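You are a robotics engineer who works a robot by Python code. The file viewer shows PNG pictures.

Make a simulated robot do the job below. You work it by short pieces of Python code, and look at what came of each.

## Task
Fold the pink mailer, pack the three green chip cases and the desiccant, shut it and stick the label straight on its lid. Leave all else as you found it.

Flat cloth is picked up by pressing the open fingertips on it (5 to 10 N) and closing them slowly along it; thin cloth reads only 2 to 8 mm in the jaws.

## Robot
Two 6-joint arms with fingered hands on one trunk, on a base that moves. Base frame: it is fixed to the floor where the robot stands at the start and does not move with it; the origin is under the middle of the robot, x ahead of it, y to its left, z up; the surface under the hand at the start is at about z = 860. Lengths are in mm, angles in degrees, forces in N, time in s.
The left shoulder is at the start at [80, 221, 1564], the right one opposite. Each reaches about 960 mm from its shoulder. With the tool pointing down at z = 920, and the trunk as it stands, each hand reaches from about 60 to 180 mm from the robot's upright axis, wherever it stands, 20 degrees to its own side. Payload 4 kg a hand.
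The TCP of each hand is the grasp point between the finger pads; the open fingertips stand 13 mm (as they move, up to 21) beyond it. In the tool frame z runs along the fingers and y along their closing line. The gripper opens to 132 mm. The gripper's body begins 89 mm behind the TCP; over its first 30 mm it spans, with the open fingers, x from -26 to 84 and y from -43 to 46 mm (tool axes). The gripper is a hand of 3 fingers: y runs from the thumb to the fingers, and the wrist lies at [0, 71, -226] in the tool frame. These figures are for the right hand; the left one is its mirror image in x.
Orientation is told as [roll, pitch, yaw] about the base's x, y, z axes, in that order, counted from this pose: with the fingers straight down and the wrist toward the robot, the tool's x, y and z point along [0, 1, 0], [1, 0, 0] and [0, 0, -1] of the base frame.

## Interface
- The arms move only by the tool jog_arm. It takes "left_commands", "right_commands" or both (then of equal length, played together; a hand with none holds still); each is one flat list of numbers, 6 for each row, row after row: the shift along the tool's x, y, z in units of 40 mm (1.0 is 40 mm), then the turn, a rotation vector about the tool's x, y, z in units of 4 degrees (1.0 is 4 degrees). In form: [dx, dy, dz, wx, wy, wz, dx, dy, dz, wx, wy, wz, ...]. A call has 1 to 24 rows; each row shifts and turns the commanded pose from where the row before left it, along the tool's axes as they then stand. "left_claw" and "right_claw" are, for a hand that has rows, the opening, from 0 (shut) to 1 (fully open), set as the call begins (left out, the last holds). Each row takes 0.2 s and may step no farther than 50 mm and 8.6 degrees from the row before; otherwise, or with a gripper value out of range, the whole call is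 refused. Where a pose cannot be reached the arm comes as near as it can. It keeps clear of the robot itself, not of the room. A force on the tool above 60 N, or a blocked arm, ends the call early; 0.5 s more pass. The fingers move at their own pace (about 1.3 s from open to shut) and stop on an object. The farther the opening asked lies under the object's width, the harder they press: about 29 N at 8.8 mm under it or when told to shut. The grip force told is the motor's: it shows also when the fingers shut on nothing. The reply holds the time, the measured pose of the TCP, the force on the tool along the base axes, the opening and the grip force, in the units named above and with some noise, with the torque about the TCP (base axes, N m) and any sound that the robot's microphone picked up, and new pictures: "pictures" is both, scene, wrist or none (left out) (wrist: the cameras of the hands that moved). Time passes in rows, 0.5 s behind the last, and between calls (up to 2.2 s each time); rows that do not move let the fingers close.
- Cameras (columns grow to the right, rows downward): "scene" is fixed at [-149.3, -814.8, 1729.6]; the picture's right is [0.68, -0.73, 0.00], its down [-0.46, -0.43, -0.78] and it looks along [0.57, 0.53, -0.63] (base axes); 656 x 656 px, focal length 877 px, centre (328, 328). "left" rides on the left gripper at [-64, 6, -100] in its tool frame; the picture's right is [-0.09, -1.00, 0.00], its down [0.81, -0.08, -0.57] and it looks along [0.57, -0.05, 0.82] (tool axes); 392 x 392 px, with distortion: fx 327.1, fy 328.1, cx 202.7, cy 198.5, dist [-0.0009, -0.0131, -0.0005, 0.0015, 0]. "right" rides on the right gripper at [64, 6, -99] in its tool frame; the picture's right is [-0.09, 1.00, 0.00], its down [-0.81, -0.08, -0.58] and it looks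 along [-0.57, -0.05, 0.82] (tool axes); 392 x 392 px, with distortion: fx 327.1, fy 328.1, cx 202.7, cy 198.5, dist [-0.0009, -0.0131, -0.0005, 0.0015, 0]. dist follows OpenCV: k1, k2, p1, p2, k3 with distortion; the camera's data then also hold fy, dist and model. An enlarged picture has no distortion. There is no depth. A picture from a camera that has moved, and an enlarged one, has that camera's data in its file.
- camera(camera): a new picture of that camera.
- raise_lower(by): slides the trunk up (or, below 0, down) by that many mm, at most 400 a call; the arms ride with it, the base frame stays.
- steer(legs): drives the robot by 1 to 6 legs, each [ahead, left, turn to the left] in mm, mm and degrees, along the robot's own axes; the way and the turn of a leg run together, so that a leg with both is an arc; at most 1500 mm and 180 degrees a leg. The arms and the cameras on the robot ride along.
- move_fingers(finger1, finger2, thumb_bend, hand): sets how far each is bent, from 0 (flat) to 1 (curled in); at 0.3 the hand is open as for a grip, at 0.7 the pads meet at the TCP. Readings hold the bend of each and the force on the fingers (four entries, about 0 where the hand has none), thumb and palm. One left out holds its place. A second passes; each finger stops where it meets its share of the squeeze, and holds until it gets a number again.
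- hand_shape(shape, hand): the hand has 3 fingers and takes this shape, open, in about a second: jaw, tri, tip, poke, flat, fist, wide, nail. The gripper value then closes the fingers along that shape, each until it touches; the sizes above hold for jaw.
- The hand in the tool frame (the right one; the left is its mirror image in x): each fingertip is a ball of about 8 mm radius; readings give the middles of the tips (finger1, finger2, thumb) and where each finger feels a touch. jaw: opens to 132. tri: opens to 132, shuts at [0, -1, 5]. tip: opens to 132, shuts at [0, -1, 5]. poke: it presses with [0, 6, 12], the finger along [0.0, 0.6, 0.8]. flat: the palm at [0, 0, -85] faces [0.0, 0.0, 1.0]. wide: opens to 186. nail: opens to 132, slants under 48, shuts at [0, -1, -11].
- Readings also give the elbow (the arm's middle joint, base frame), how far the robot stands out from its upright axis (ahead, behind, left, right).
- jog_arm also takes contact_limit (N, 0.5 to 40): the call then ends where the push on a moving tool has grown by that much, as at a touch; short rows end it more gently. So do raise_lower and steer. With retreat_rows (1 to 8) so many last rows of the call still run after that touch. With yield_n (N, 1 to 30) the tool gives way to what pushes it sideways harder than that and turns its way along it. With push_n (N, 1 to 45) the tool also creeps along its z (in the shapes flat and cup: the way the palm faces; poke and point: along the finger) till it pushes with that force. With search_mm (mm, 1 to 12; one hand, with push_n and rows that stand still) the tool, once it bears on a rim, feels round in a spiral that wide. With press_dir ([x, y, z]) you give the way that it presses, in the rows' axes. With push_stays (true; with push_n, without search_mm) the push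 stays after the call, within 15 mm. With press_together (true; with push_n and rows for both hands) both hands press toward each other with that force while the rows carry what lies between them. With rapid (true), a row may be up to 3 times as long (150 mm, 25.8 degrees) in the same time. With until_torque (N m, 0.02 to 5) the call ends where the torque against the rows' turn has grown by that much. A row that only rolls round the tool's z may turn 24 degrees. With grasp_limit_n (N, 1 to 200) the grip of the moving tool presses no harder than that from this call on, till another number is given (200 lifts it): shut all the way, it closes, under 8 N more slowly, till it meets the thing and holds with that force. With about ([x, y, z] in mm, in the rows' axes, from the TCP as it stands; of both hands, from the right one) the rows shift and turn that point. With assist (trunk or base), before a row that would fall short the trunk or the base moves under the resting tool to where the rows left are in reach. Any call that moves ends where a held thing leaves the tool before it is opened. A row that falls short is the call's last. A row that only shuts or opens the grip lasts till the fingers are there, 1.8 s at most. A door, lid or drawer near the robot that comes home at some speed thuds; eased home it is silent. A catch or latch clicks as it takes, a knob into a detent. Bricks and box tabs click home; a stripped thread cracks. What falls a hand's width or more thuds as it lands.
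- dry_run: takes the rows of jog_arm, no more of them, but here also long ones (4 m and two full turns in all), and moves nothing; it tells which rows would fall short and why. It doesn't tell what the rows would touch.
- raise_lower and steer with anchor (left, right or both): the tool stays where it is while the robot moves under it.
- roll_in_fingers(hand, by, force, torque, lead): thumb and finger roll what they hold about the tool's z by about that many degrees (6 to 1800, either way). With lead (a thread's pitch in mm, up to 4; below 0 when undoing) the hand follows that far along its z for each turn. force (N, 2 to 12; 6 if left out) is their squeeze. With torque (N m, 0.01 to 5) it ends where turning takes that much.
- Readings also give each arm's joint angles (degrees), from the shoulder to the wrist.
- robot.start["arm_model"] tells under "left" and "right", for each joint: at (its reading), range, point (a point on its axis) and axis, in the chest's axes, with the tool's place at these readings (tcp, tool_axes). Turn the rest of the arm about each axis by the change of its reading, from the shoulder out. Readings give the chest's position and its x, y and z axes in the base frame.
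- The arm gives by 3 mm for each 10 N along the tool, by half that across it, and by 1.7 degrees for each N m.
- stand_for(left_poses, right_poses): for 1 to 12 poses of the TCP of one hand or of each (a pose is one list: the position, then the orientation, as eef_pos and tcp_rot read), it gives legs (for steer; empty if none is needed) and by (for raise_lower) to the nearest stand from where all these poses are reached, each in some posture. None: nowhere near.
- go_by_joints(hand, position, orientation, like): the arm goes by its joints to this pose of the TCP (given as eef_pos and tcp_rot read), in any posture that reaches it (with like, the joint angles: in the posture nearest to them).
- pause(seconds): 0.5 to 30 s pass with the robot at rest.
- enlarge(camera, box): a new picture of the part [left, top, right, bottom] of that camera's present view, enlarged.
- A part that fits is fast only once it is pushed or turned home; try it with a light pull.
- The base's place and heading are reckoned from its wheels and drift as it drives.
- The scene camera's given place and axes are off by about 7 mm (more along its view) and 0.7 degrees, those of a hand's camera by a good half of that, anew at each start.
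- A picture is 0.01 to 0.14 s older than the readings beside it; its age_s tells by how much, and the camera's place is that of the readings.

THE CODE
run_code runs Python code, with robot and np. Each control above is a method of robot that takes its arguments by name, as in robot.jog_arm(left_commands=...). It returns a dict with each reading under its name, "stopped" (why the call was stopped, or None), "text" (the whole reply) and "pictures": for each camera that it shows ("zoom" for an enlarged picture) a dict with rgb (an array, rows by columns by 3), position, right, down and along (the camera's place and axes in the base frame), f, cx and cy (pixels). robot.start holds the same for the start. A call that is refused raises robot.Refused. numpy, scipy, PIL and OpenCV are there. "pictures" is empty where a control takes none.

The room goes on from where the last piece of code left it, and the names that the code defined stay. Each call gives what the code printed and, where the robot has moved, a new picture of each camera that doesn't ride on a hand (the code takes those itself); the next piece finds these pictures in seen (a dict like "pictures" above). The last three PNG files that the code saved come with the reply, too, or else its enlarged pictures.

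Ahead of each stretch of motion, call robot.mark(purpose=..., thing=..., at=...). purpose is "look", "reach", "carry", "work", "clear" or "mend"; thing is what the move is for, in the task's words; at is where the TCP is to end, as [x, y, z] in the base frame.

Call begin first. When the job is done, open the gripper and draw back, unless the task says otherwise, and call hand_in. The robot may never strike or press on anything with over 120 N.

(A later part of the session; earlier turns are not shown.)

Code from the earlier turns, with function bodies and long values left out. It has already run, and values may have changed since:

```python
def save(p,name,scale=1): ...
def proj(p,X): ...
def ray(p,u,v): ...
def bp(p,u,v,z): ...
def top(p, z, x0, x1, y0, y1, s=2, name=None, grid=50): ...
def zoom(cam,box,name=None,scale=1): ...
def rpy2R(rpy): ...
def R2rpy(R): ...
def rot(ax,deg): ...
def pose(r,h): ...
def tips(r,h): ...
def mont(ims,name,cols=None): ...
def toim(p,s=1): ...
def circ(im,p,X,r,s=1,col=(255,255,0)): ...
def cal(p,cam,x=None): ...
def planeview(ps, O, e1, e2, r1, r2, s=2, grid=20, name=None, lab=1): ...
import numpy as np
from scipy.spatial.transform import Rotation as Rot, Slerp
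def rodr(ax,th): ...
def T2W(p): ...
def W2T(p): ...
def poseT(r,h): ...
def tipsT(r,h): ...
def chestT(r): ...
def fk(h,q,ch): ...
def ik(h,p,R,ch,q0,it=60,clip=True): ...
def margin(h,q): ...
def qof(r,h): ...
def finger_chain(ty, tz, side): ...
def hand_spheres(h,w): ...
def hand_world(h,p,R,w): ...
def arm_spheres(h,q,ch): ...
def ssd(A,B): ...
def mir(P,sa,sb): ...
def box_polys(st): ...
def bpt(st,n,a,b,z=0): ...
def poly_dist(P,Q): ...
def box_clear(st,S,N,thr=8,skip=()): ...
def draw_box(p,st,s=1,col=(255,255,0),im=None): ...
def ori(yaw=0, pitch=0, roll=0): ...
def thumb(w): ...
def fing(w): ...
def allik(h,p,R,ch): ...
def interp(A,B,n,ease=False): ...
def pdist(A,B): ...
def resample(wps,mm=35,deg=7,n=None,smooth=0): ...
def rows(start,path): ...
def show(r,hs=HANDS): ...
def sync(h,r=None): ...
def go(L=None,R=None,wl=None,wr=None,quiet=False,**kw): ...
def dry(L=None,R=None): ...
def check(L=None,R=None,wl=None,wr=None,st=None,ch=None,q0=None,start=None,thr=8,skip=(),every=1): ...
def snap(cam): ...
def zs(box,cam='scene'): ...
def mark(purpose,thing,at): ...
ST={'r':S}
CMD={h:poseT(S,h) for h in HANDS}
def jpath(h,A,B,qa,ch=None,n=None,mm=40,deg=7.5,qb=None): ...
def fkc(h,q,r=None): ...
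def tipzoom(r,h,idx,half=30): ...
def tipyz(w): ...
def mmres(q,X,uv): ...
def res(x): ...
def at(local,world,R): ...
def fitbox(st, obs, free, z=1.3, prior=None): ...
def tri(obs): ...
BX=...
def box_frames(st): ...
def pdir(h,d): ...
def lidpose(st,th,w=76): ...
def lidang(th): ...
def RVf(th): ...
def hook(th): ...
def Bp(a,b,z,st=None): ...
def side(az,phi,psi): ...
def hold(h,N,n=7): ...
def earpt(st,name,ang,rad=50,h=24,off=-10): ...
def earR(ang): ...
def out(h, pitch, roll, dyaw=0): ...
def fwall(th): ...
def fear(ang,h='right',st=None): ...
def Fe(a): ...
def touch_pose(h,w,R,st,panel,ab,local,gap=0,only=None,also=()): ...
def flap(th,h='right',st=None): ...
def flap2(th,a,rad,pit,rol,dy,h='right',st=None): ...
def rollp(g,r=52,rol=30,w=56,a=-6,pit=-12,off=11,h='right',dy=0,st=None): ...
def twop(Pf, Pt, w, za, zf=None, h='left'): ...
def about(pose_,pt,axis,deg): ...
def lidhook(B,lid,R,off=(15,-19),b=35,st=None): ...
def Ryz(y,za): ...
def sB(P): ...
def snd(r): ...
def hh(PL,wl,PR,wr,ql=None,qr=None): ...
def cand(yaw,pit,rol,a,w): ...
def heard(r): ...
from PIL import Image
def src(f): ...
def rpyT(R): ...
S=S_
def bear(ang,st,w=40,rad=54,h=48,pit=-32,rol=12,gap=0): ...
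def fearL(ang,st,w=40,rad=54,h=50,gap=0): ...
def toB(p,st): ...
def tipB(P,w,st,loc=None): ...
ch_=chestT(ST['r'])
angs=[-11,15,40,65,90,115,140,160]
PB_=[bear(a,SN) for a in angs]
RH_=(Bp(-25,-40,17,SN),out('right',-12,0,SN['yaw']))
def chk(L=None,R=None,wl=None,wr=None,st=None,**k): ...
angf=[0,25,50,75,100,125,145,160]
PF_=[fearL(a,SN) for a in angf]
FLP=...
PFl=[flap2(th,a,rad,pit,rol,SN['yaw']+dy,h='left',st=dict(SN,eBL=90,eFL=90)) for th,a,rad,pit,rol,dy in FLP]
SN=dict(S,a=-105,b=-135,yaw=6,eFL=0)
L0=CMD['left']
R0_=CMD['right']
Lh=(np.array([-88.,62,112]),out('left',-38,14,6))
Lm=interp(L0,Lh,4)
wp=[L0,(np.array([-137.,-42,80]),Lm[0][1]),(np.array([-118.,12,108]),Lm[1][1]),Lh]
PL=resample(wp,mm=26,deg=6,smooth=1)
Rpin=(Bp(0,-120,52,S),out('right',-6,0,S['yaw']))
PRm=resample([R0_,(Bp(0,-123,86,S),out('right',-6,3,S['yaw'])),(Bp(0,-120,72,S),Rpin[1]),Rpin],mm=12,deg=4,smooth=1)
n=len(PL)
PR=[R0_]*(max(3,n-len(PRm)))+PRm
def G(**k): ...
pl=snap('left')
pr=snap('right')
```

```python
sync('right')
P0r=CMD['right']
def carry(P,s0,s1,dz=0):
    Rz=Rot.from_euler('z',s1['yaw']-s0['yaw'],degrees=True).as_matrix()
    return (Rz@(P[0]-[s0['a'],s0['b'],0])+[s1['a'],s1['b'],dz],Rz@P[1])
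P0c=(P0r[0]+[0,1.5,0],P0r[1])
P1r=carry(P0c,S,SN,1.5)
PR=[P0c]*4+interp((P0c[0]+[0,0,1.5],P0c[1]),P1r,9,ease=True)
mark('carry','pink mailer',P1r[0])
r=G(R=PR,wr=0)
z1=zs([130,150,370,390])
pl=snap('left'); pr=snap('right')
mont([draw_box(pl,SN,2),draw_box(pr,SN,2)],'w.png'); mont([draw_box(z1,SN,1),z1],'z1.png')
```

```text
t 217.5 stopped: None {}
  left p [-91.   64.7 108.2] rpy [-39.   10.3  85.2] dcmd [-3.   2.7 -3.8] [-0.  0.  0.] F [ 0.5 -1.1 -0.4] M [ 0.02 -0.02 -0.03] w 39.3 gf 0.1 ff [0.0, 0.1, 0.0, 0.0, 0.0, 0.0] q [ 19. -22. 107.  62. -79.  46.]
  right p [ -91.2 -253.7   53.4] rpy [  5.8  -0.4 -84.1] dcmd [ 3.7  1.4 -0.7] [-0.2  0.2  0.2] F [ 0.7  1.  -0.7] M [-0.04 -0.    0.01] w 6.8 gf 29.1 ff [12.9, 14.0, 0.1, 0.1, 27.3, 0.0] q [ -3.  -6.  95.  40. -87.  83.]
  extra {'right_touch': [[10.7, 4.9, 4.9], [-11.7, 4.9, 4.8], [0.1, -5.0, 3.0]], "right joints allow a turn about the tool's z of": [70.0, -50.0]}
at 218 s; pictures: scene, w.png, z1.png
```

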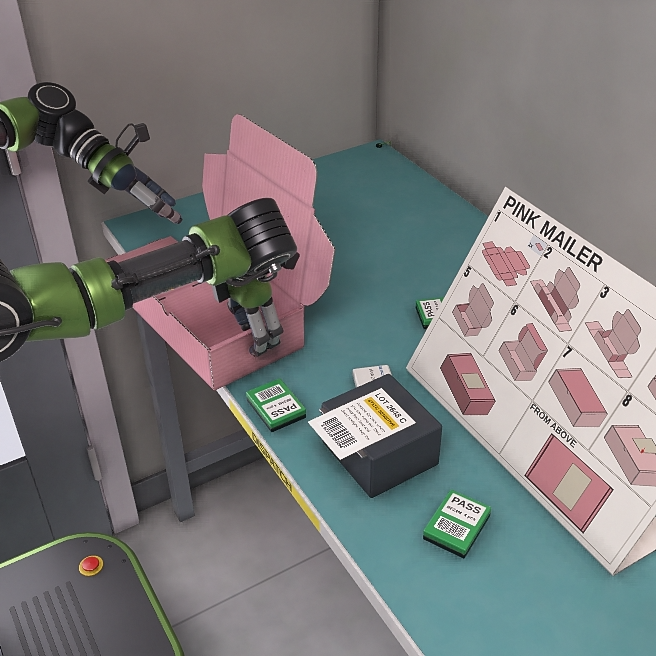

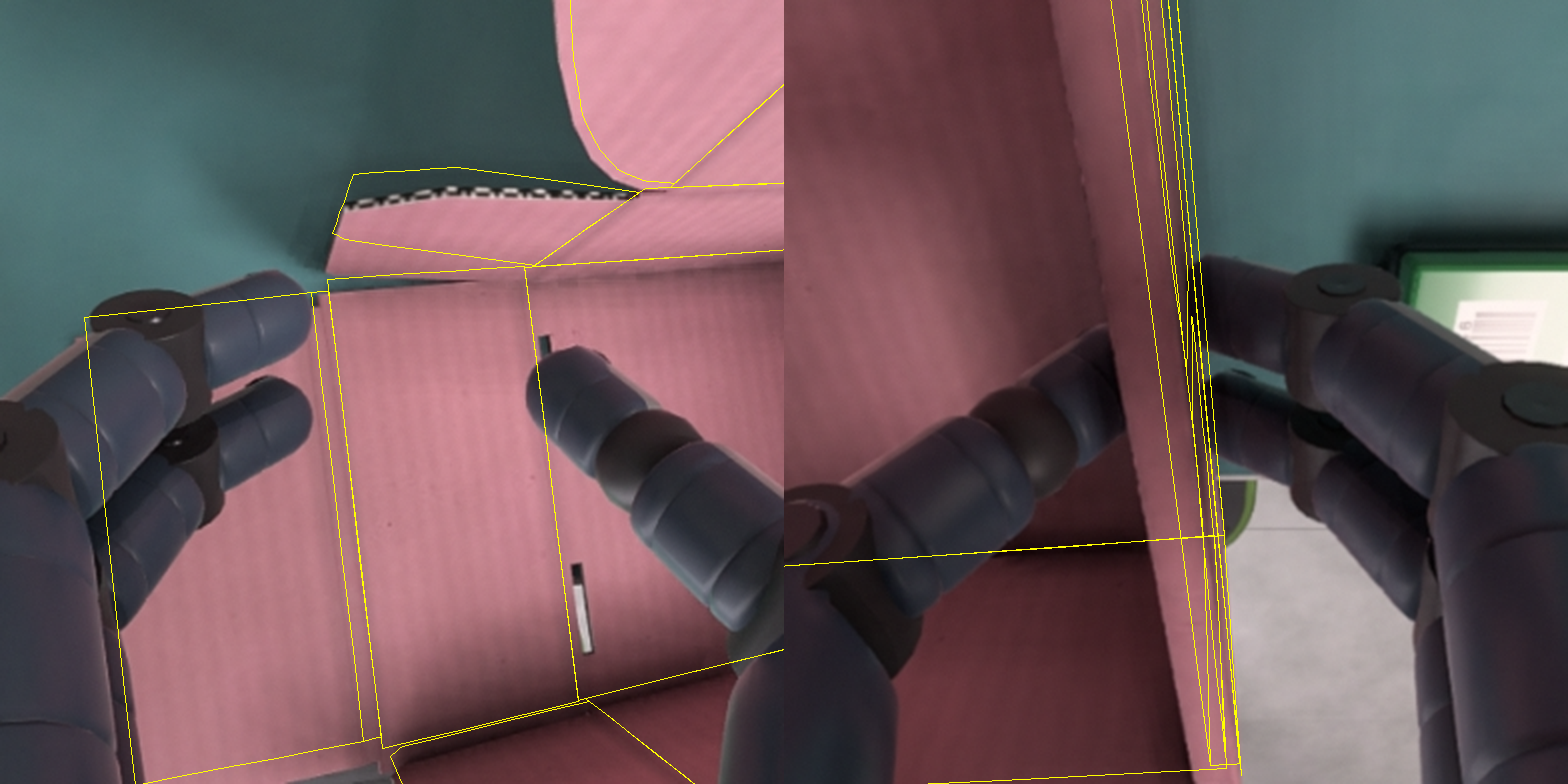

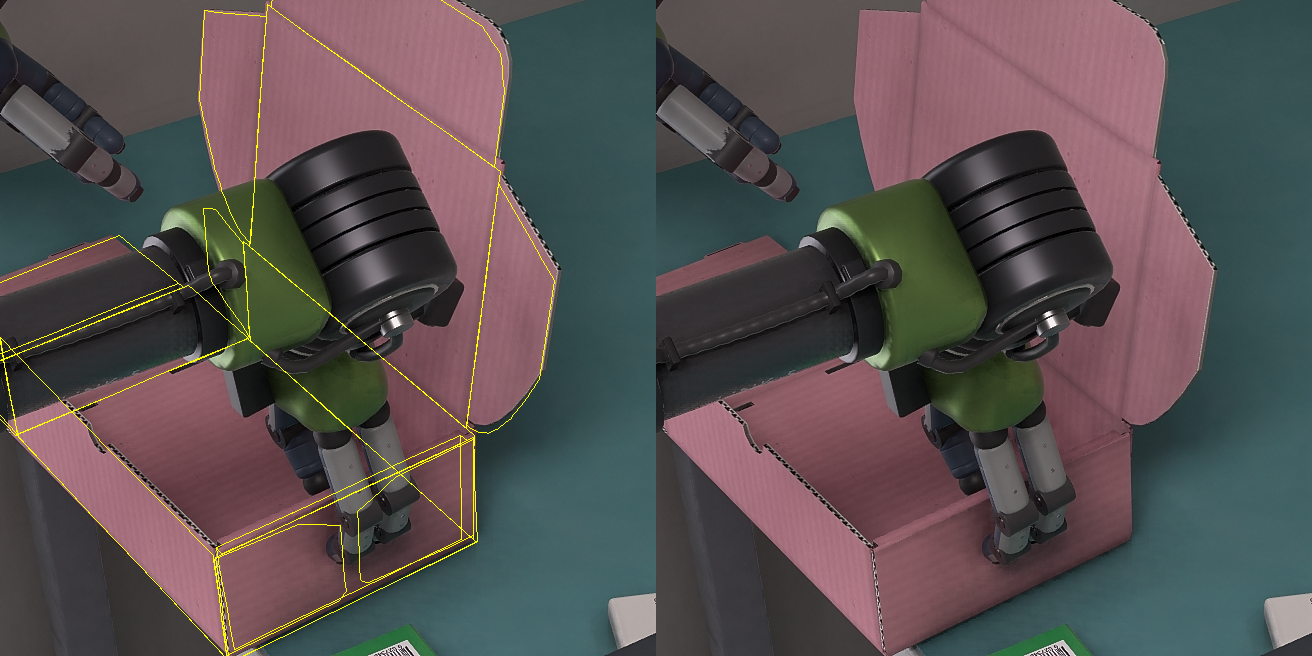

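```python
S=dict(SN,eBL=-2); BX.update({k:S[k] for k in ('a','b','yaw')}); BS=dict(S)
sync('left'); Pr=CMD['right']
Rh=out('right',-12,0,S['yaw']); Rm=out('right',-9,0,S['yaw'])
RH_=(Bp(-15,-40,23,S),Rh)
Pd=(Pr[0]-[0,0,2],Pr[1])
PR=[Pd,Pd]+resample([Pd,(Bp(0,-120,92,S),Pr[1]),(Bp(-4,-100,104,S),Rm),(Bp(-9,-62,100,S),Rm),(Bp(-13,-43,72,S),Rh),RH_],mm=24,deg=5,smooth=1)
Lh=(bear(-2,S,rad=58,pit=-38,rol=16,gap=6)[0]+[-22,0,48],out('left',-38,16,S['yaw']))
PL=interp(CMD['left'],Lh,len(PR),ease=True)
check(L=PL,R=PR,wl=40,wr=30,st=S,thr=12)
```

```text
0 | l [-87  66 107] q[ 19 -20 105  62 -79  46] | r [ -95 -255   52] q[ -2  -6  95  40 -87  83] r{oR: (f2tip, 10.3), iR: (thtip, 11.0)} 
 1 | l [-81  67 106] q[ 19 -19 104  63 -79  46] | r [ -95 -255   52] q[ -2  -6  95  40 -87  83] r{oR: (f2tip, 10.3), iR: (thtip, 11.0)} 
 2 | l [-74  69 104] q[ 19 -18 103  63 -79  46] | r [ -93 -255   75] q[ -3  -6  99  40 -90  85] r{oR: (f2tip, 10.0), sR: (f1tip, 10.4), iR: (thtip, 11.3)} 
 3 | l [-66  71 102] q[ 19 -17 102  63 -79  46] | r [ -94 -249   95] q[ -4  -7 103  40 -91  88] r{oR: (f2tip, 10.0), sR: (f2tip, 10.0)} 
 4 | l [-57  74 100] q[ 19 -15 100  63 -79  46] | r [-100 -229  103] q[ -7  -8 106  39 -88  90] 
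 5 | l [-48  76  98] q[ 19 -14  98  63 -79  46] | r [-105 -207  101] q[-11  -9 105  38 -85  93] 
 6 | l [-40  78  96] q[ 19 -13  97  64 -79  45] l{wL: (th, 7.4)} | r [-110 -190   88] q[-15 -10 104  38 -80  93] 
 7 | l [-33  80  95] q[ 19 -11  95  64 -79  45] l{wL: (th, 3.4)} | r [-114 -179   69] q[-17 -10 101  37 -75  92] 
 8 | l [-27  82  93] q[ 19 -10  94  64 -79  45] l{wL: (th, 0.1)} | r [-115 -178   46] q[-17 -10  97  38 -72  90] 
 9 | l [-23  83  92] q[ 19 -10  93  64 -79  45] wall19 l{wL: (th, -2.4)} | r [-116 -176   23] q[-18 -10  93  39 -68  87] tab8 r{base: (f2tip, 5.0)}
at 218 s; pictures: none, as the robot has not moved
```

```python
def bear(ang,st,w=30,gap=0):
    pit=np.interp(ang,[0,60,120],[-46,-40,-30]); rol=np.interp(ang,[0,90],[8,14]); dy=np.interp(ang,[30,160],[0,22])
    h=np.interp(ang,[0,60],[54,48]); rad=np.interp(ang,[0,60,160],[54,52,54])
    R=out('left',pit,rol,st['yaw']+dy)
    return touch_pose('left',w,R,dict(st,eBL=ang),'eBL',(80+h,120.5+rad),thumb(w),gap=gap,only='th')
angs=[-2,15,35,55,75,95,115,135,150,162]
PB_=[bear(a,S) for a in angs]
for a,P in zip(angs,PB_): print(a,np.round(P[0]),tipB(P,30,S))
B0=bear(-2,S,gap=6)
Lh=(B0[0]+[-22,0,30],B0[1])
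chk(L=[Lh,(B0[0]+[-6,0,14],B0[1]),B0]+PB_,R=[RH_]*(3+len(PB_)),wl=30,wr=30,st=[S]*3+[dict(S,eBL=a) for a in angs],thr=12,skip=('base',))
```

```text
-2 [-7. 74. 55.] [118.2 173.3  53.8]
15 [-21.  81.  54.] [104.2 181.8  52.9]
35 [-44.  81.  52.] [ 81.  184.1  51.9]
55 [-66.  69.  52.] [ 56.9 175.4  51. ]
75 [-82.  48.  53.] [ 37.6 156.3  51.3]
95 [-87.  24.  53.] [ 28.2 132.8  51.7]
115 [-82.  -1.  54.] [ 29.2 108.5  51.7]
135 [-71. -19.  54.] [37.2 89.7 51.3]
150 [-60. -29.  54.] [46.6 78.9 50.9]
162 [-49. -35.  54.] [55.9 72.2 50.5]
 0 | l [-19  74  85] q[ 14 -14  95  62 -67  37] l{wL: (th, -2.9)} | r [-116 -176   23] q[-18 -10  93  39 -68  87] tab8 
 1 | l [-3 74 69] q[ 13 -11  89  63 -65  35] l{wL: (th, -6.3)} | r [-116 -176   23] q[-18 -10  93  39 -68  87] tab8 
 2 | l [ 3 74 55] q[ 13  -9  85  64 -64  33] l{eBL: (th, 6.1), wL: (th, -1.9)} | r [-116 -176   23] q[-18 -10  93  39 -68  87] tab8 
 3 | l [-7 74 55] q[ 13 -10  87  64 -64  33] l{eBL: (th, 0.1), wL: (th, 1.1)} | r [-116 -176   23] q[-18 -10  93  39 -68  87] tab8 
 4 | l [-21  81  54] q[ 15 -12  88  64 -67  33] l{eBL: (th, 0.3)} | r [-116 -176   23] q[-18 -10  93  39 -68  87] tab8 
 5 | l [-44  81  52] q[ 17 -14  90  63 -71  34] l{eBL: (th, 0.1)} | r [-116 -176   23] q[-18 -10  93  39 -68  87] tab8 
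 6 | l [-66  69  52] q[ 17 -16  93  61 -73  34] l{eBL: (th, 0.1)} | r [-116 -176   23] q[-18 -10  93  39 -68  87] tab8 
 7 | l [-82  48  53] q[ 13 -18  95  59 -74  37] l{eBL: (th, 0.1)} | r [-116 -176   23] q[-18 -10  93  39 -68  87] tab8 
 8 | l [-87  24  53] q[  8 -17  96  57 -75  42] l{eBL: (th, 0.2)} | r [-116 -176   23] q[-18 -10  93  39 -68  87] tab8 
 9 | l [-82  -1  54] q[  3 -15  96  54 -75  47] l{eBL: (th, 0.1)} | r [-116 -176   23] q[-18 -10  93  39 -68  87] tab8 
10 | l [-71 -19  54] q[ -1 -12  95  52 -75  48] l{B: (f1tip, 6.4), eBL: (thtip, 0.3)} | r [-116 -176   23] q[-18 -10  93  39 -68  87] tab8 
11 | l [-60 -29  54] q[ -3 -10  93  50 -75  48] l{B: (f1, -5.6), lid: (f1, 5.0), eBL: (f1tip, -8.9), wL: (f1, 0.5)} | r [-116 -176   23] q[-18 -10  93  39 -68  87] tab8 
12 | l [-49 -35  54] q[ -4  -9  92  50 -75  48] l{B: (f1, -6.2), lid: (f1, -0.8), eBL: (f1, -6.1), wL: (f1, -10.5)} | r [-116 -176   23] q[-18 -10  93  39 -68  87] tab8
at 218 s; pictures: none, as the robot has not moved
```

```python
def RzT(d): return Rot.from_euler('z',d,degrees=True).as_matrix()
def outB(h,pit,rol,ccw=0,st=None):
    st=st or S
    return RzT(st['yaw']+ccw)@out(h,pit,rol,0)
def bear(ang,st,w=24,gap=0):
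    pit=np.interp(ang,[0,60,120],[-42,-38,-30]); rol=np.interp(ang,[0,90],[22,14]); dy=np.interp(ang,[30,160],[0,24])
    h=np.interp(ang,[0,60],[54,48]); rad=np.interp(ang,[0,60,160],[58,53,54])
    return touch_pose('left',w,outB('left',pit,rol,dy,st),dict(st,eBL=ang),'eBL',(80+h,120.5+rad),thumb(w),gap=gap,only='th')
PB_=[bear(a,S) for a in angs]
for a,P in zip(angs,PB_): print(a,np.round(P[0]),tipB(P,24,S))
B0=bear(-2,S,gap=5)
Lh=(B0[0]+[-26,0,32],B0[1])
chk(L=[Lh,(B0[0]+[-9,0,14],B0[1]),B0]+PB_,R=[RH_]*(3+len(PB_)),wl=24,wr=30,st=[S]*3+[dict(S,eBL=a) for a in angs],thr=12,skip=('base',))
```

```text
-2 [-21.  73.  49.] [108.3 177.6  54.2]
15 [-36.  76.  49.] [ 93.7 182.3  53.4]
35 [-55.  74.  48.] [ 74.  182.   52.2]
55 [-75.  64.  48.] [ 54.4 174.1  51.1]
75 [-92.  46.  49.] [ 37.1 157.9  51.3]
95 [-101.   24.   50.] [ 27.1 137.3  51.8]
115 [-101.   -0.   50.] [ 26.  114.2  51.8]
135 [-92. -21.  50.] [33.9 92.7 51.5]
150 [-81. -33.  49.] [44.4 80.1 51. ]
162 [-70. -40.  49.] [55.4 72.4 50.5]
 0 | l [-40  73  81] q[ 19 -16  92  77 -68  41] l{eBL: (thtip, 10.7), wL: (th, 7.9)} | r [-116 -176   23] q[-18 -10  93  39 -68  87] tab8 
 1 | l [-23  73  63] q[ 18 -12  86  79 -66  39] l{eBL: (th, 7.4), wL: (th, 2.0)} | r [-116 -176   23] q[-18 -10  93  39 -68  87] tab8 
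 2 | l [-14  73  49] q[ 17 -10  81  80 -65  37] l{eBL: (th, 5.3), wL: (th, 1.4)} | r [-116 -176   23] q[-18 -10  93  39 -68  87] tab8 
 3 | l [-21  73  49] q[ 18 -11  82  80 -65  36] l{eBL: (th, 0.2), wL: (th, 5.0)} | r [-116 -176   23] q[-18 -10  93  39 -68  87] tab8 
 4 | l [-36  76  49] q[ 19 -13  85  77 -67  38] l{eBL: (th, 0.0)} | r [-116 -176   23] q[-18 -10  93  39 -68  87] tab8 
 5 | l [-55  74  48] q[ 18 -16  89  75 -66  40] l{eBL: (th, 0.4)} | r [-116 -176   23] q[-18 -10  93  39 -68  87] tab8 
 6 | l [-75  64  48] q[ 14 -20  93  73 -59  43] l{eBL: (th, 0.3)} | r [-116 -176   23] q[-18 -10  93  39 -68  87] tab8 
 7 | l [-92  46  49] q[  7 -24  97  70 -50  51] l{eBL: (th, 0.1)} | r [-116 -176   23] q[-18 -10  93  39 -68  87] tab8 
 8 | l [-101   24   50] q[ -2 -25 100  65 -40  62] l{eBL: (th, 0.2)} | r [-116 -176   23] q[-18 -10  93  39 -68  87] tab8 
 9 | l [-101    0   50] q[-10 -24 100  58 -33  76] l{eBL: (th, 0.4)} | r [-116 -176   23] q[-18 -10  93  39 -68  87] tab8 
10 | l [-92 -21  50] q[-18 -22  99  47 -25  92] dq16 l{eBL: (th, 0.3)} | r [-116 -176   23] q[-18 -10  93  39 -68  87] tab8 
11 | l [-81 -33  49] q[-22 -20  98  36 -21 105] l{eBL: (th, 0.4)} | r [-116 -176   23] q[-18 -10  93  39 -68  87] tab8 
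12 | l [-70 -40  49] q[-23 -18  96  28 -20 114] l{eBL: (th, 0.1)} | r [-116 -176   23] q[-18 -10  93  39 -68  87] tab8
at 218 s; pictures: none, as the robot has not moved
```

```python
def bear(ang,st,w=24,gap=0):
    pit=np.interp(ang,[0,60,130],[-42,-36,-25]); rol=np.interp(ang,[0,90],[25,14]); dy=np.interp(ang,[60,160],[0,12])
    h=np.interp(ang,[0,60],[52,48]); rad=np.interp(ang,[0,60,160],[61,53,54])
    return touch_pose('left',w,outB('left',pit,rol,dy,st),dict(st,eBL=ang),'eBL',(80+h,120.5+rad),thumb(w),gap=gap,only='th')
PB_=[bear(a,S) for a in angs]
B0=bear(-2,S,gap=5)
Lh=(B0[0]+[-26,0,32],B0[1])
chk(L=[Lh,(B0[0]+[-9,0,14],B0[1]),B0]+PB_,R=[RH_]*(3+len(PB_)),wl=24,wr=30,st=[S]*3+[dict(S,eBL=a) for a in angs],thr=12,skip=('base',))
PL=interp(CMD['left'],Lh,len(PR),ease=True)
check(L=PL,R=PR,wl=24,wr=30,st=S,thr=10)
```

```text
0 | l [-39  76  78] q[ 21 -14  89  80 -70  40] l{eBL: (thtip, 10.5), wL: (th, 10.0)} | r [-116 -176   23] q[-18 -10  93  39 -68  87] tab8 
 1 | l [-22  76  60] q[ 20 -11  83  81 -68  37] l{eBL: (th, 7.6), wL: (th, 5.2)} | r [-116 -176   23] q[-18 -10  93  39 -68  87] tab8 
 2 | l [-13  76  46] q[ 19  -9  78  83 -68  35] l{eBL: (th, 5.2), wL: (th, 5.8)} | r [-116 -176   23] q[-18 -10  93  39 -68  87] tab8 
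 3 | l [-20  76  46] q[ 20 -10  79  82 -68  35] l{eBL: (th, 0.1), wL: (th, 8.4)} | r [-116 -176   23] q[-18 -10  93  39 -68  87] tab8 
 4 | l [-37  78  47] q[ 20 -12  83  79 -69  37] l{eBL: (th, 0.1)} | r [-116 -176   23] q[-18 -10  93  39 -68  87] tab8 
 5 | l [-57  74  47] q[ 20 -15  87  75 -69  40] l{eBL: (th, 0.3)} | r [-116 -176   23] q[-18 -10  93  39 -68  87] tab8 
 6 | l [-75  62  48] q[ 17 -18  91  72 -67  43] l{eBL: (th, 0.4)} | r [-116 -176   23] q[-18 -10  93  39 -68  87] tab8 
 7 | l [-90  45  49] q[ 12 -21  96  68 -62  50] l{eBL: (th, 0.4)} | r [-116 -176   23] q[-18 -10  93  39 -68  87] tab8 
 8 | l [-98  23  50] q[  4 -22  99  64 -55  60] l{eBL: (th, 0.3)} | r [-116 -176   23] q[-18 -10  93  39 -68  87] tab8 
 9 | l [-96   0  50] q[ -2 -21  99  60 -50  69] l{eBL: (th, 0.3)} | r [-116 -176   23] q[-18 -10  93  39 -68  87] tab8 
10 | l [-87 -20  50] q[ -7 -19  98  57 -46  78] l{eBL: (th, 0.1)} | r [-116 -176   23] q[-18 -10  93  39 -68  87] tab8 
11 | l [-76 -32  49] q[-11 -17  97  55 -43  82] l{eBL: (th, 0.3)} | r [-116 -176   23] q[-18 -10  93  39 -68  87] tab8 
12 | l [-65 -38  49] q[-12 -16  96  53 -41  85] l{eBL: (th, 0.1)} | r [-116 -176   23] q[-18 -10  93  39 -68  87] tab8 
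 0 | l [-88  65 106] q[ 19 -21 105  63 -78  45] | r [ -95 -255   52] q[ -2  -6  95  40 -87  83] 
 1 | l [-83  66 104] q[ 19 -20 104  65 -78  45] | r [ -95 -255   52] q[ -2  -6  95  40 -87  83] 
 2 | l [-78  68 101] q[ 20 -20 102  66 -77  45] | r [ -93 -255   75] q[ -3  -6  99  40 -90  85] r{oR: (f2tip, 10.0)} 
 3 | l [-72  69  97] q[ 20 -19 100  68 -76  44] | r [ -94 -249   95] q[ -4  -7 103  40 -91  88] r{oR: (f2tip, 10.0), sR: (f2tip, 10.0)} 
 4 | l [-65  70  93] q[ 20 -18  98  71 -75  43] | r [-100 -229  103] q[ -7  -8 106  39 -88  90] 
 5 | l [-59  72  89] q[ 21 -17  96  73 -73  43] | r [-105 -207  101] q[-11  -9 105  38 -85  93] 
 6 | l [-52  73  86] q[ 21 -16  94  75 -72  42] | r [-110 -190   88] q[-15 -10 104  38 -80  93] 
 7 | l [-47  74  82] q[ 21 -16  92  77 -71  41] | r [-114 -179   69] q[-17 -10 101  37 -75  92] 
 8 | l [-43  75  80] q[ 21 -15  90  79 -71  41] | r [-115 -178   46] q[-17 -10  97  38 -72  90] 
 9 | l [-39  76  78] q[ 21 -14  89  80 -70  40] | r [-116 -176   23] q[-18 -10  93  39 -68  87] tab8 r{base: (f2tip, 5.0)}
at 218 s; pictures: none, as the robot has not moved
```

```python
mark('reach','pink mailer (floor, to hold it; left rear ear)',RH_[0])
r=G(L=PL,R=PR,wl=24,wr=30,quiet=True)
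mark('work','pink mailer (hold it down)',RH_[0]-[0,0,6])
sync('right'); r=hold('right',26); show(ST['r']); print(heard(ST['r']))
z1=zs([130,150,370,390])
pl=snap('left'); pr=snap('right')
mont([draw_box(pl,S,2),draw_box(pr,S,2)],'w.png'); mont([draw_box(z1,S,1),z1],'z1.png')
```

```text
t 222.2 stopped: None {}
  left p [-39.6  71.8  78.4] rpy [-42.3  25.1  95.9] dcmd [-0.2 -4.3  0.6] [-0.1 -0.3  0.1] F [ 0.3 -0.2 -0.6] M [-0.01 -0.01  0.03] w 23.2 gf 0.0 ff [0.0, 0.0, 0.0, 0.0, 0.1, 0.0] q [ 20. -15.  90.  80. -70.  40.]
  right p [-112.9 -175.3   16.7] rpy [ 11.8  -2.2 -84.1] dcmd [-0.6 -1.  -5.8] [-0.8 -0.2 -0.1] F [-1.6 -7.4 26.6] M [-0.45  0.28  0.02] w 29.7 gf 1.1 ff [0.0, 20.4, 0.0, 0.1, 5.7, 0.0] q [-19.  -9.  91.  38. -68.  88.]
  extra {'left_mean force': [0.2, 0.11, -0.01], 'right_mean force': [-2.47, -3.11, 18.5], 'right_still pressing with': 26, 'right_touch': [None, [-16.2, 19.8, 11.4], [-5.2, -17.4, 12.0]], "right joints allow a turn about the tool's z of": [50.0, -280.0]}
t 222.2 stopped: None {}
  left p [-39.6  71.8  78.4] rpy [-42.3  25.1  95.9] dcmd [-0.2 -4.3  0.6] [-0.1 -0.3  0.1] F [ 0.3 -0.2 -0.6] M [-0.01 -0.01  0.03] w 23.2 gf 0.0 ff [0.0, 0.0, 0.0, 0.0, 0.1, 0.0] q [ 20. -15.  90.  80. -70.  40.]
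  right p [-112.9 -175.3   16.7] rpy [ 11.8  -2.2 -84.1] dcmd [0.  0.  7.6] [-0.8 -0.2 -0.1] F [-1.6 -7.4 26.6] M [-0.45  0.28  0.02] w 29.7 gf 1.1 ff [0.0, 20.4, 0.0, 0.1, 5.7, 0.0] q [-19.  -9.  91.  38. -68.  88.]
  extra {'left_mean force': [0.2, 0.11, -0.01], 'right_mean force': [-2.47, -3.11, 18.5], 'right_still pressing with': 26, 'right_touch': [None, [-16.2, 19.8, 11.4], [-5.2, -17.4, 12.0]], "right joints allow a turn about the tool's z of": [50.0, -280.0]}
[]
at 222 s; pictures: scene, w.png, z1.png
```

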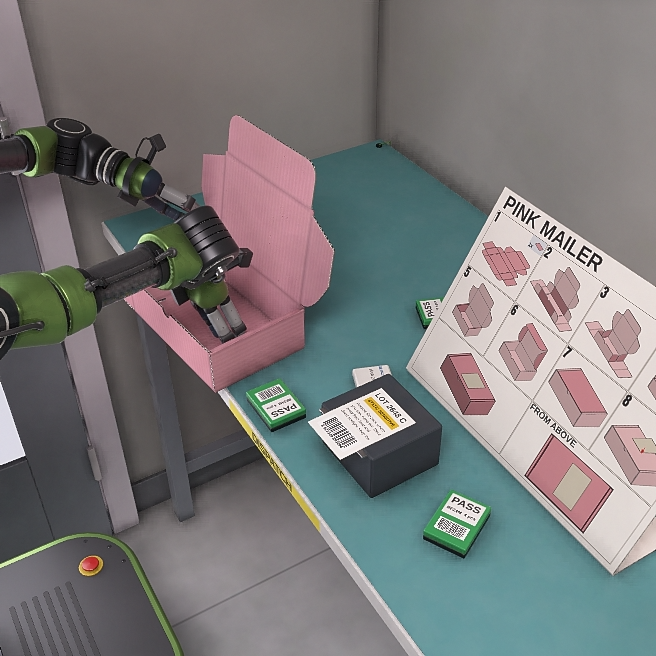

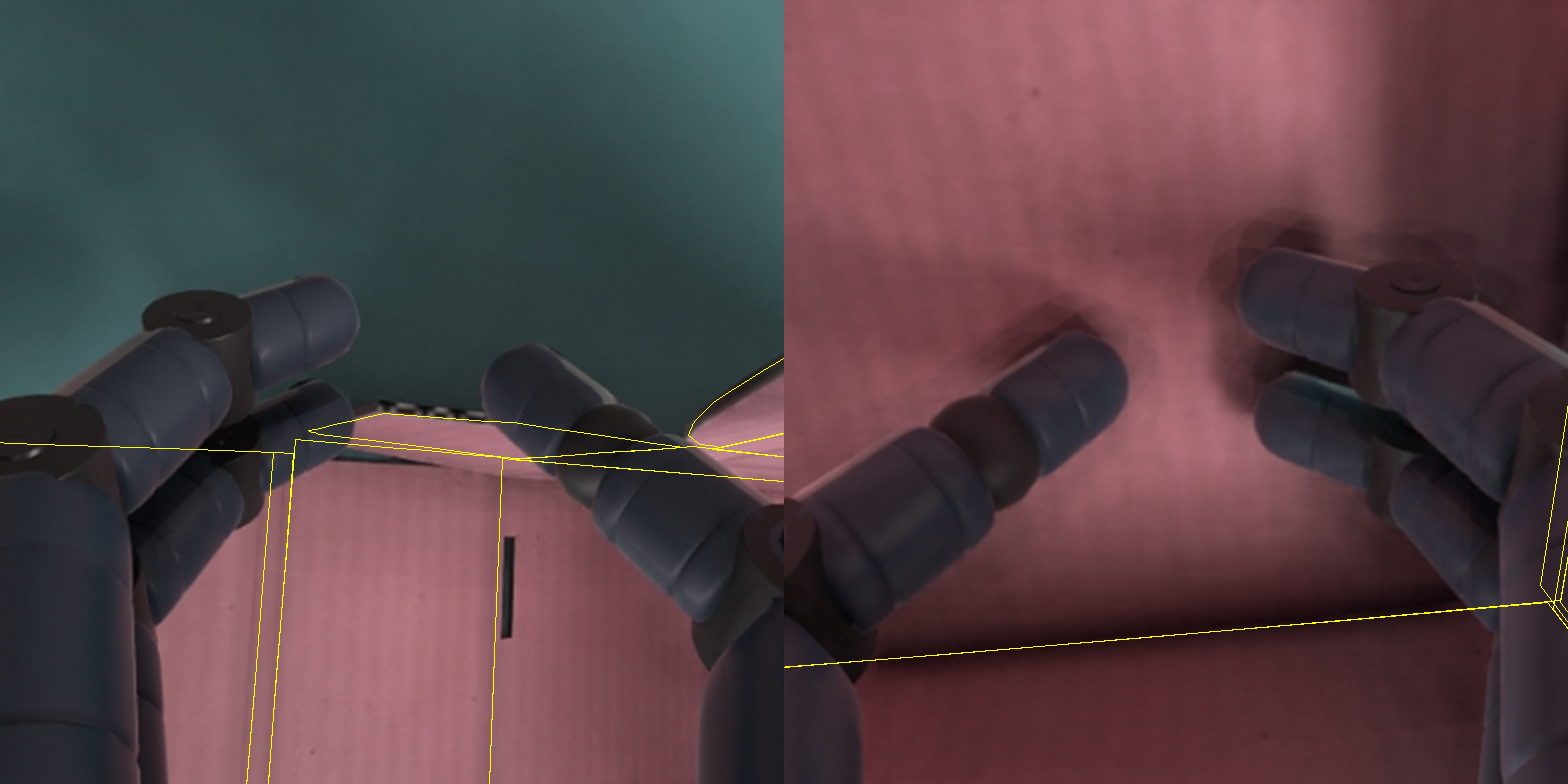

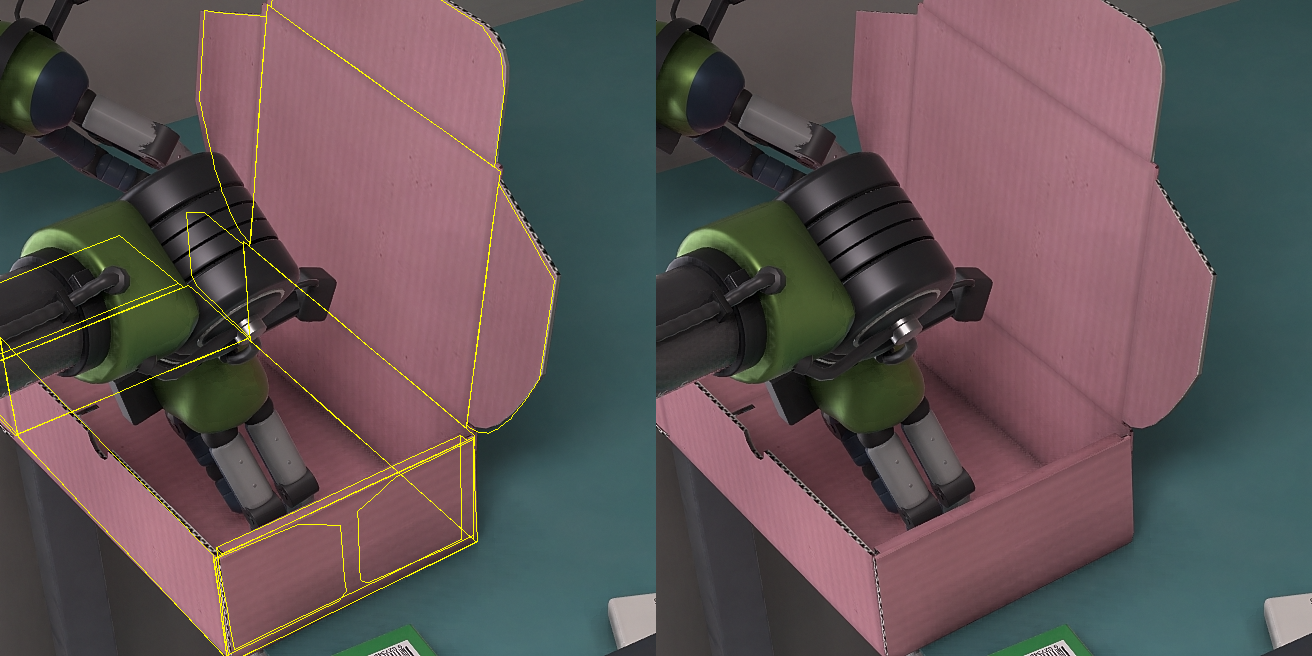

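```python
sync('left')
B0=bear(-6,S,gap=4)
wp=[CMD['left'],(B0[0]+[-10,1,15],B0[1]),B0]
PL=resample(wp,mm=16,deg=5)+[bear(a,S) for a in [0,12,26,42,58,74,90,106,120,133,145]]
mark('work','pink mailer (left rear ear)',PL[-1][0])
r=G(L=PL,wl=24)
S['eBL']=145
z1=zs([90,200,290,400])
pl=snap('left')
mont([draw_box(pl,S,2),Image.fromarray(pl['rgb']).resize((784,784))],'w.png'); mont([draw_box(z1,S,1),z1],'z1.png')
```

```text
t 226.5 stopped: None {}
  left p [-76.4 -25.4  49.5] rpy [-24.7  14.3 106.2] dcmd [ 3.1  3.1 -0.1] [-0.4  0.2 -0. ] F [-0.9  0.1 -0.7] M [-0.01 -0.    0.  ] w 23.6 gf 0.1 ff [0.0, 0.1, 0.0, 0.1, 0.7, 0.0] q [ -9. -18.  98.  56. -45.  80.]
  right p [-112.9 -175.    17.1] rpy [ 12.   -2.  -83.9] dcmd [0.  0.3 8. ] [-0.6 -0.4  0.1] F [-2.  -6.5 26.5] M [-0.35  0.26  0.02] w 29.1 gf 0.0 ff [0.0, 17.7, 0.1, 0.0, 8.2, 0.0] q [-18.  -9.  91.  38. -68.  87.]
  extra {'left_touch': [None, None, [-5.3, -30.6, 8.7]], 'right_still pressing with': 26, 'right_touch': [None, [-15.9, 20.4, 11.1], [-4.5, -17.0, 12.0]], "left joints allow a turn about the tool's z of": [300.0, -30.0]}
at 227 s; pictures: scene, w.png, z1.png
```

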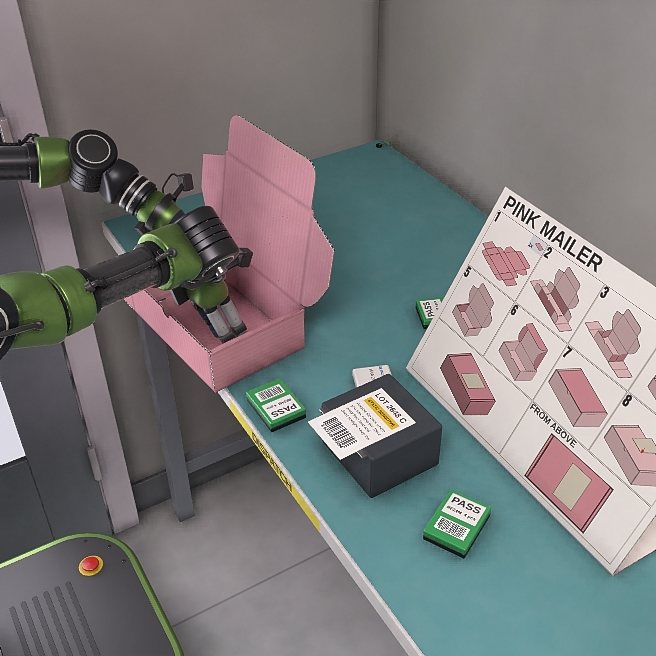

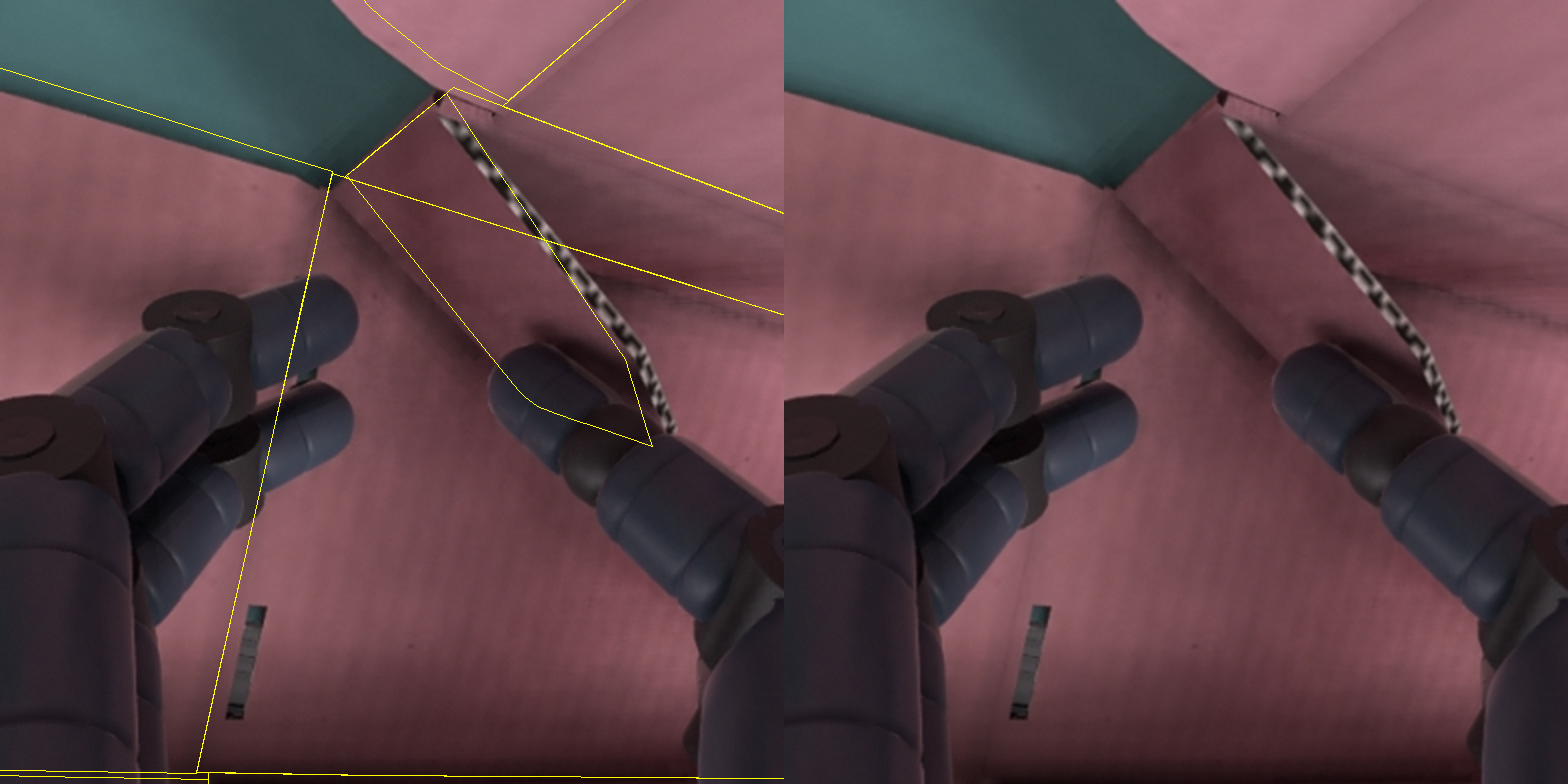

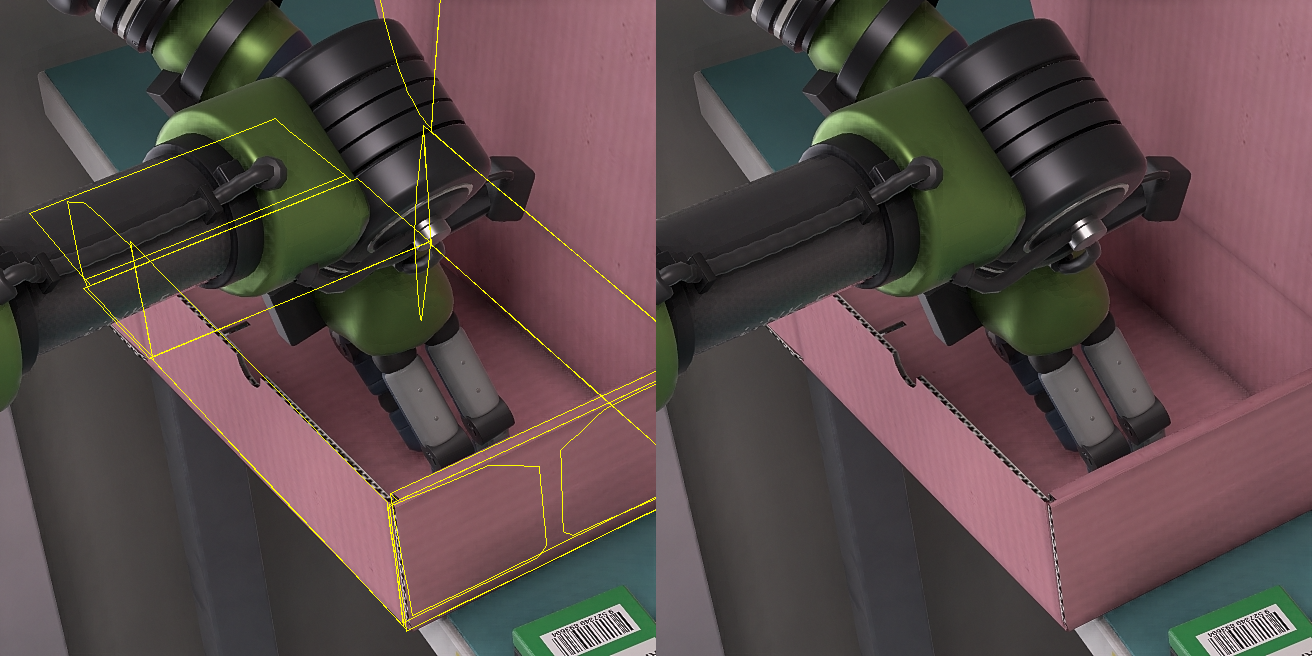

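```python
sync('left')
PL=[bear(a,S) for a in [153,159,165]]
PL=[(p+[-1,1,0],R) for p,R in PL]
check(L=PL,wl=24,wr=30,st=[dict(S,eBL=a) for a in [153,159,165]],thr=10,skip=('base',))
mark('work','pink mailer (left rear ear)',PL[-1][0])
r=G(L=PL,wl=24,contact_limit=4)
S['eBL']=165
pl=snap('left')
mont([draw_box(pl,S,2),Image.fromarray(pl['rgb']).resize((784,784))],'w.png')
```

```text
0 | l [-74 -33  49] q[-11 -17  96  54 -42  82] l{eBL: (th, 1.4)} | r [-113 -175    9] q[-18  -8  89  39 -67  86] tab-6 
 1 | l [-69 -36  49] q[-11 -16  96  54 -41  84] l{eBL: (th, 1.6)} 
 2 | l [-63 -38  49] q[-12 -15  95  53 -41  84] l{eBL: (th, 1.4)} 
t 227.9 stopped: None {}
  left p [-63.5 -38.3  49.6] rpy [-25.1  13.9 107.9] dcmd [-0.2 -0.4  0.7] [ 0.1 -0.1 -0. ] F [-1.2 -0.3 -0.1] M [-0.01 -0.    0.02] w 25.2 gf 0.0 ff [0.0, 0.0, 0.0, 0.0, 0.6, 0.0] q [-12. -16.  96.  53. -40.  85.]
  right p [-112.9 -175.    17.1] rpy [ 12.   -2.  -83.9] dcmd [0.  0.3 8. ] [-0.6 -0.4  0.1] F [-2.1 -7.1 26.3] M [-0.36  0.29  0.  ] w 29.1 gf 0.5 ff [0.1, 17.7, 0.0, 0.0, 8.0, 0.0] q [-18.  -9.  91.  38. -68.  87.]
  extra {'left_touch': [None, None, [-5.0, -22.1, 13.6]], 'right_still pressing with': 26, 'right_touch': [None, [-16.2, 20.4, 10.8], [-4.9, -17.5, 11.6]], "left joints allow a turn about the tool's z of": [300.0, -30.0]}
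at 228 s; pictures: scene, w.png
```

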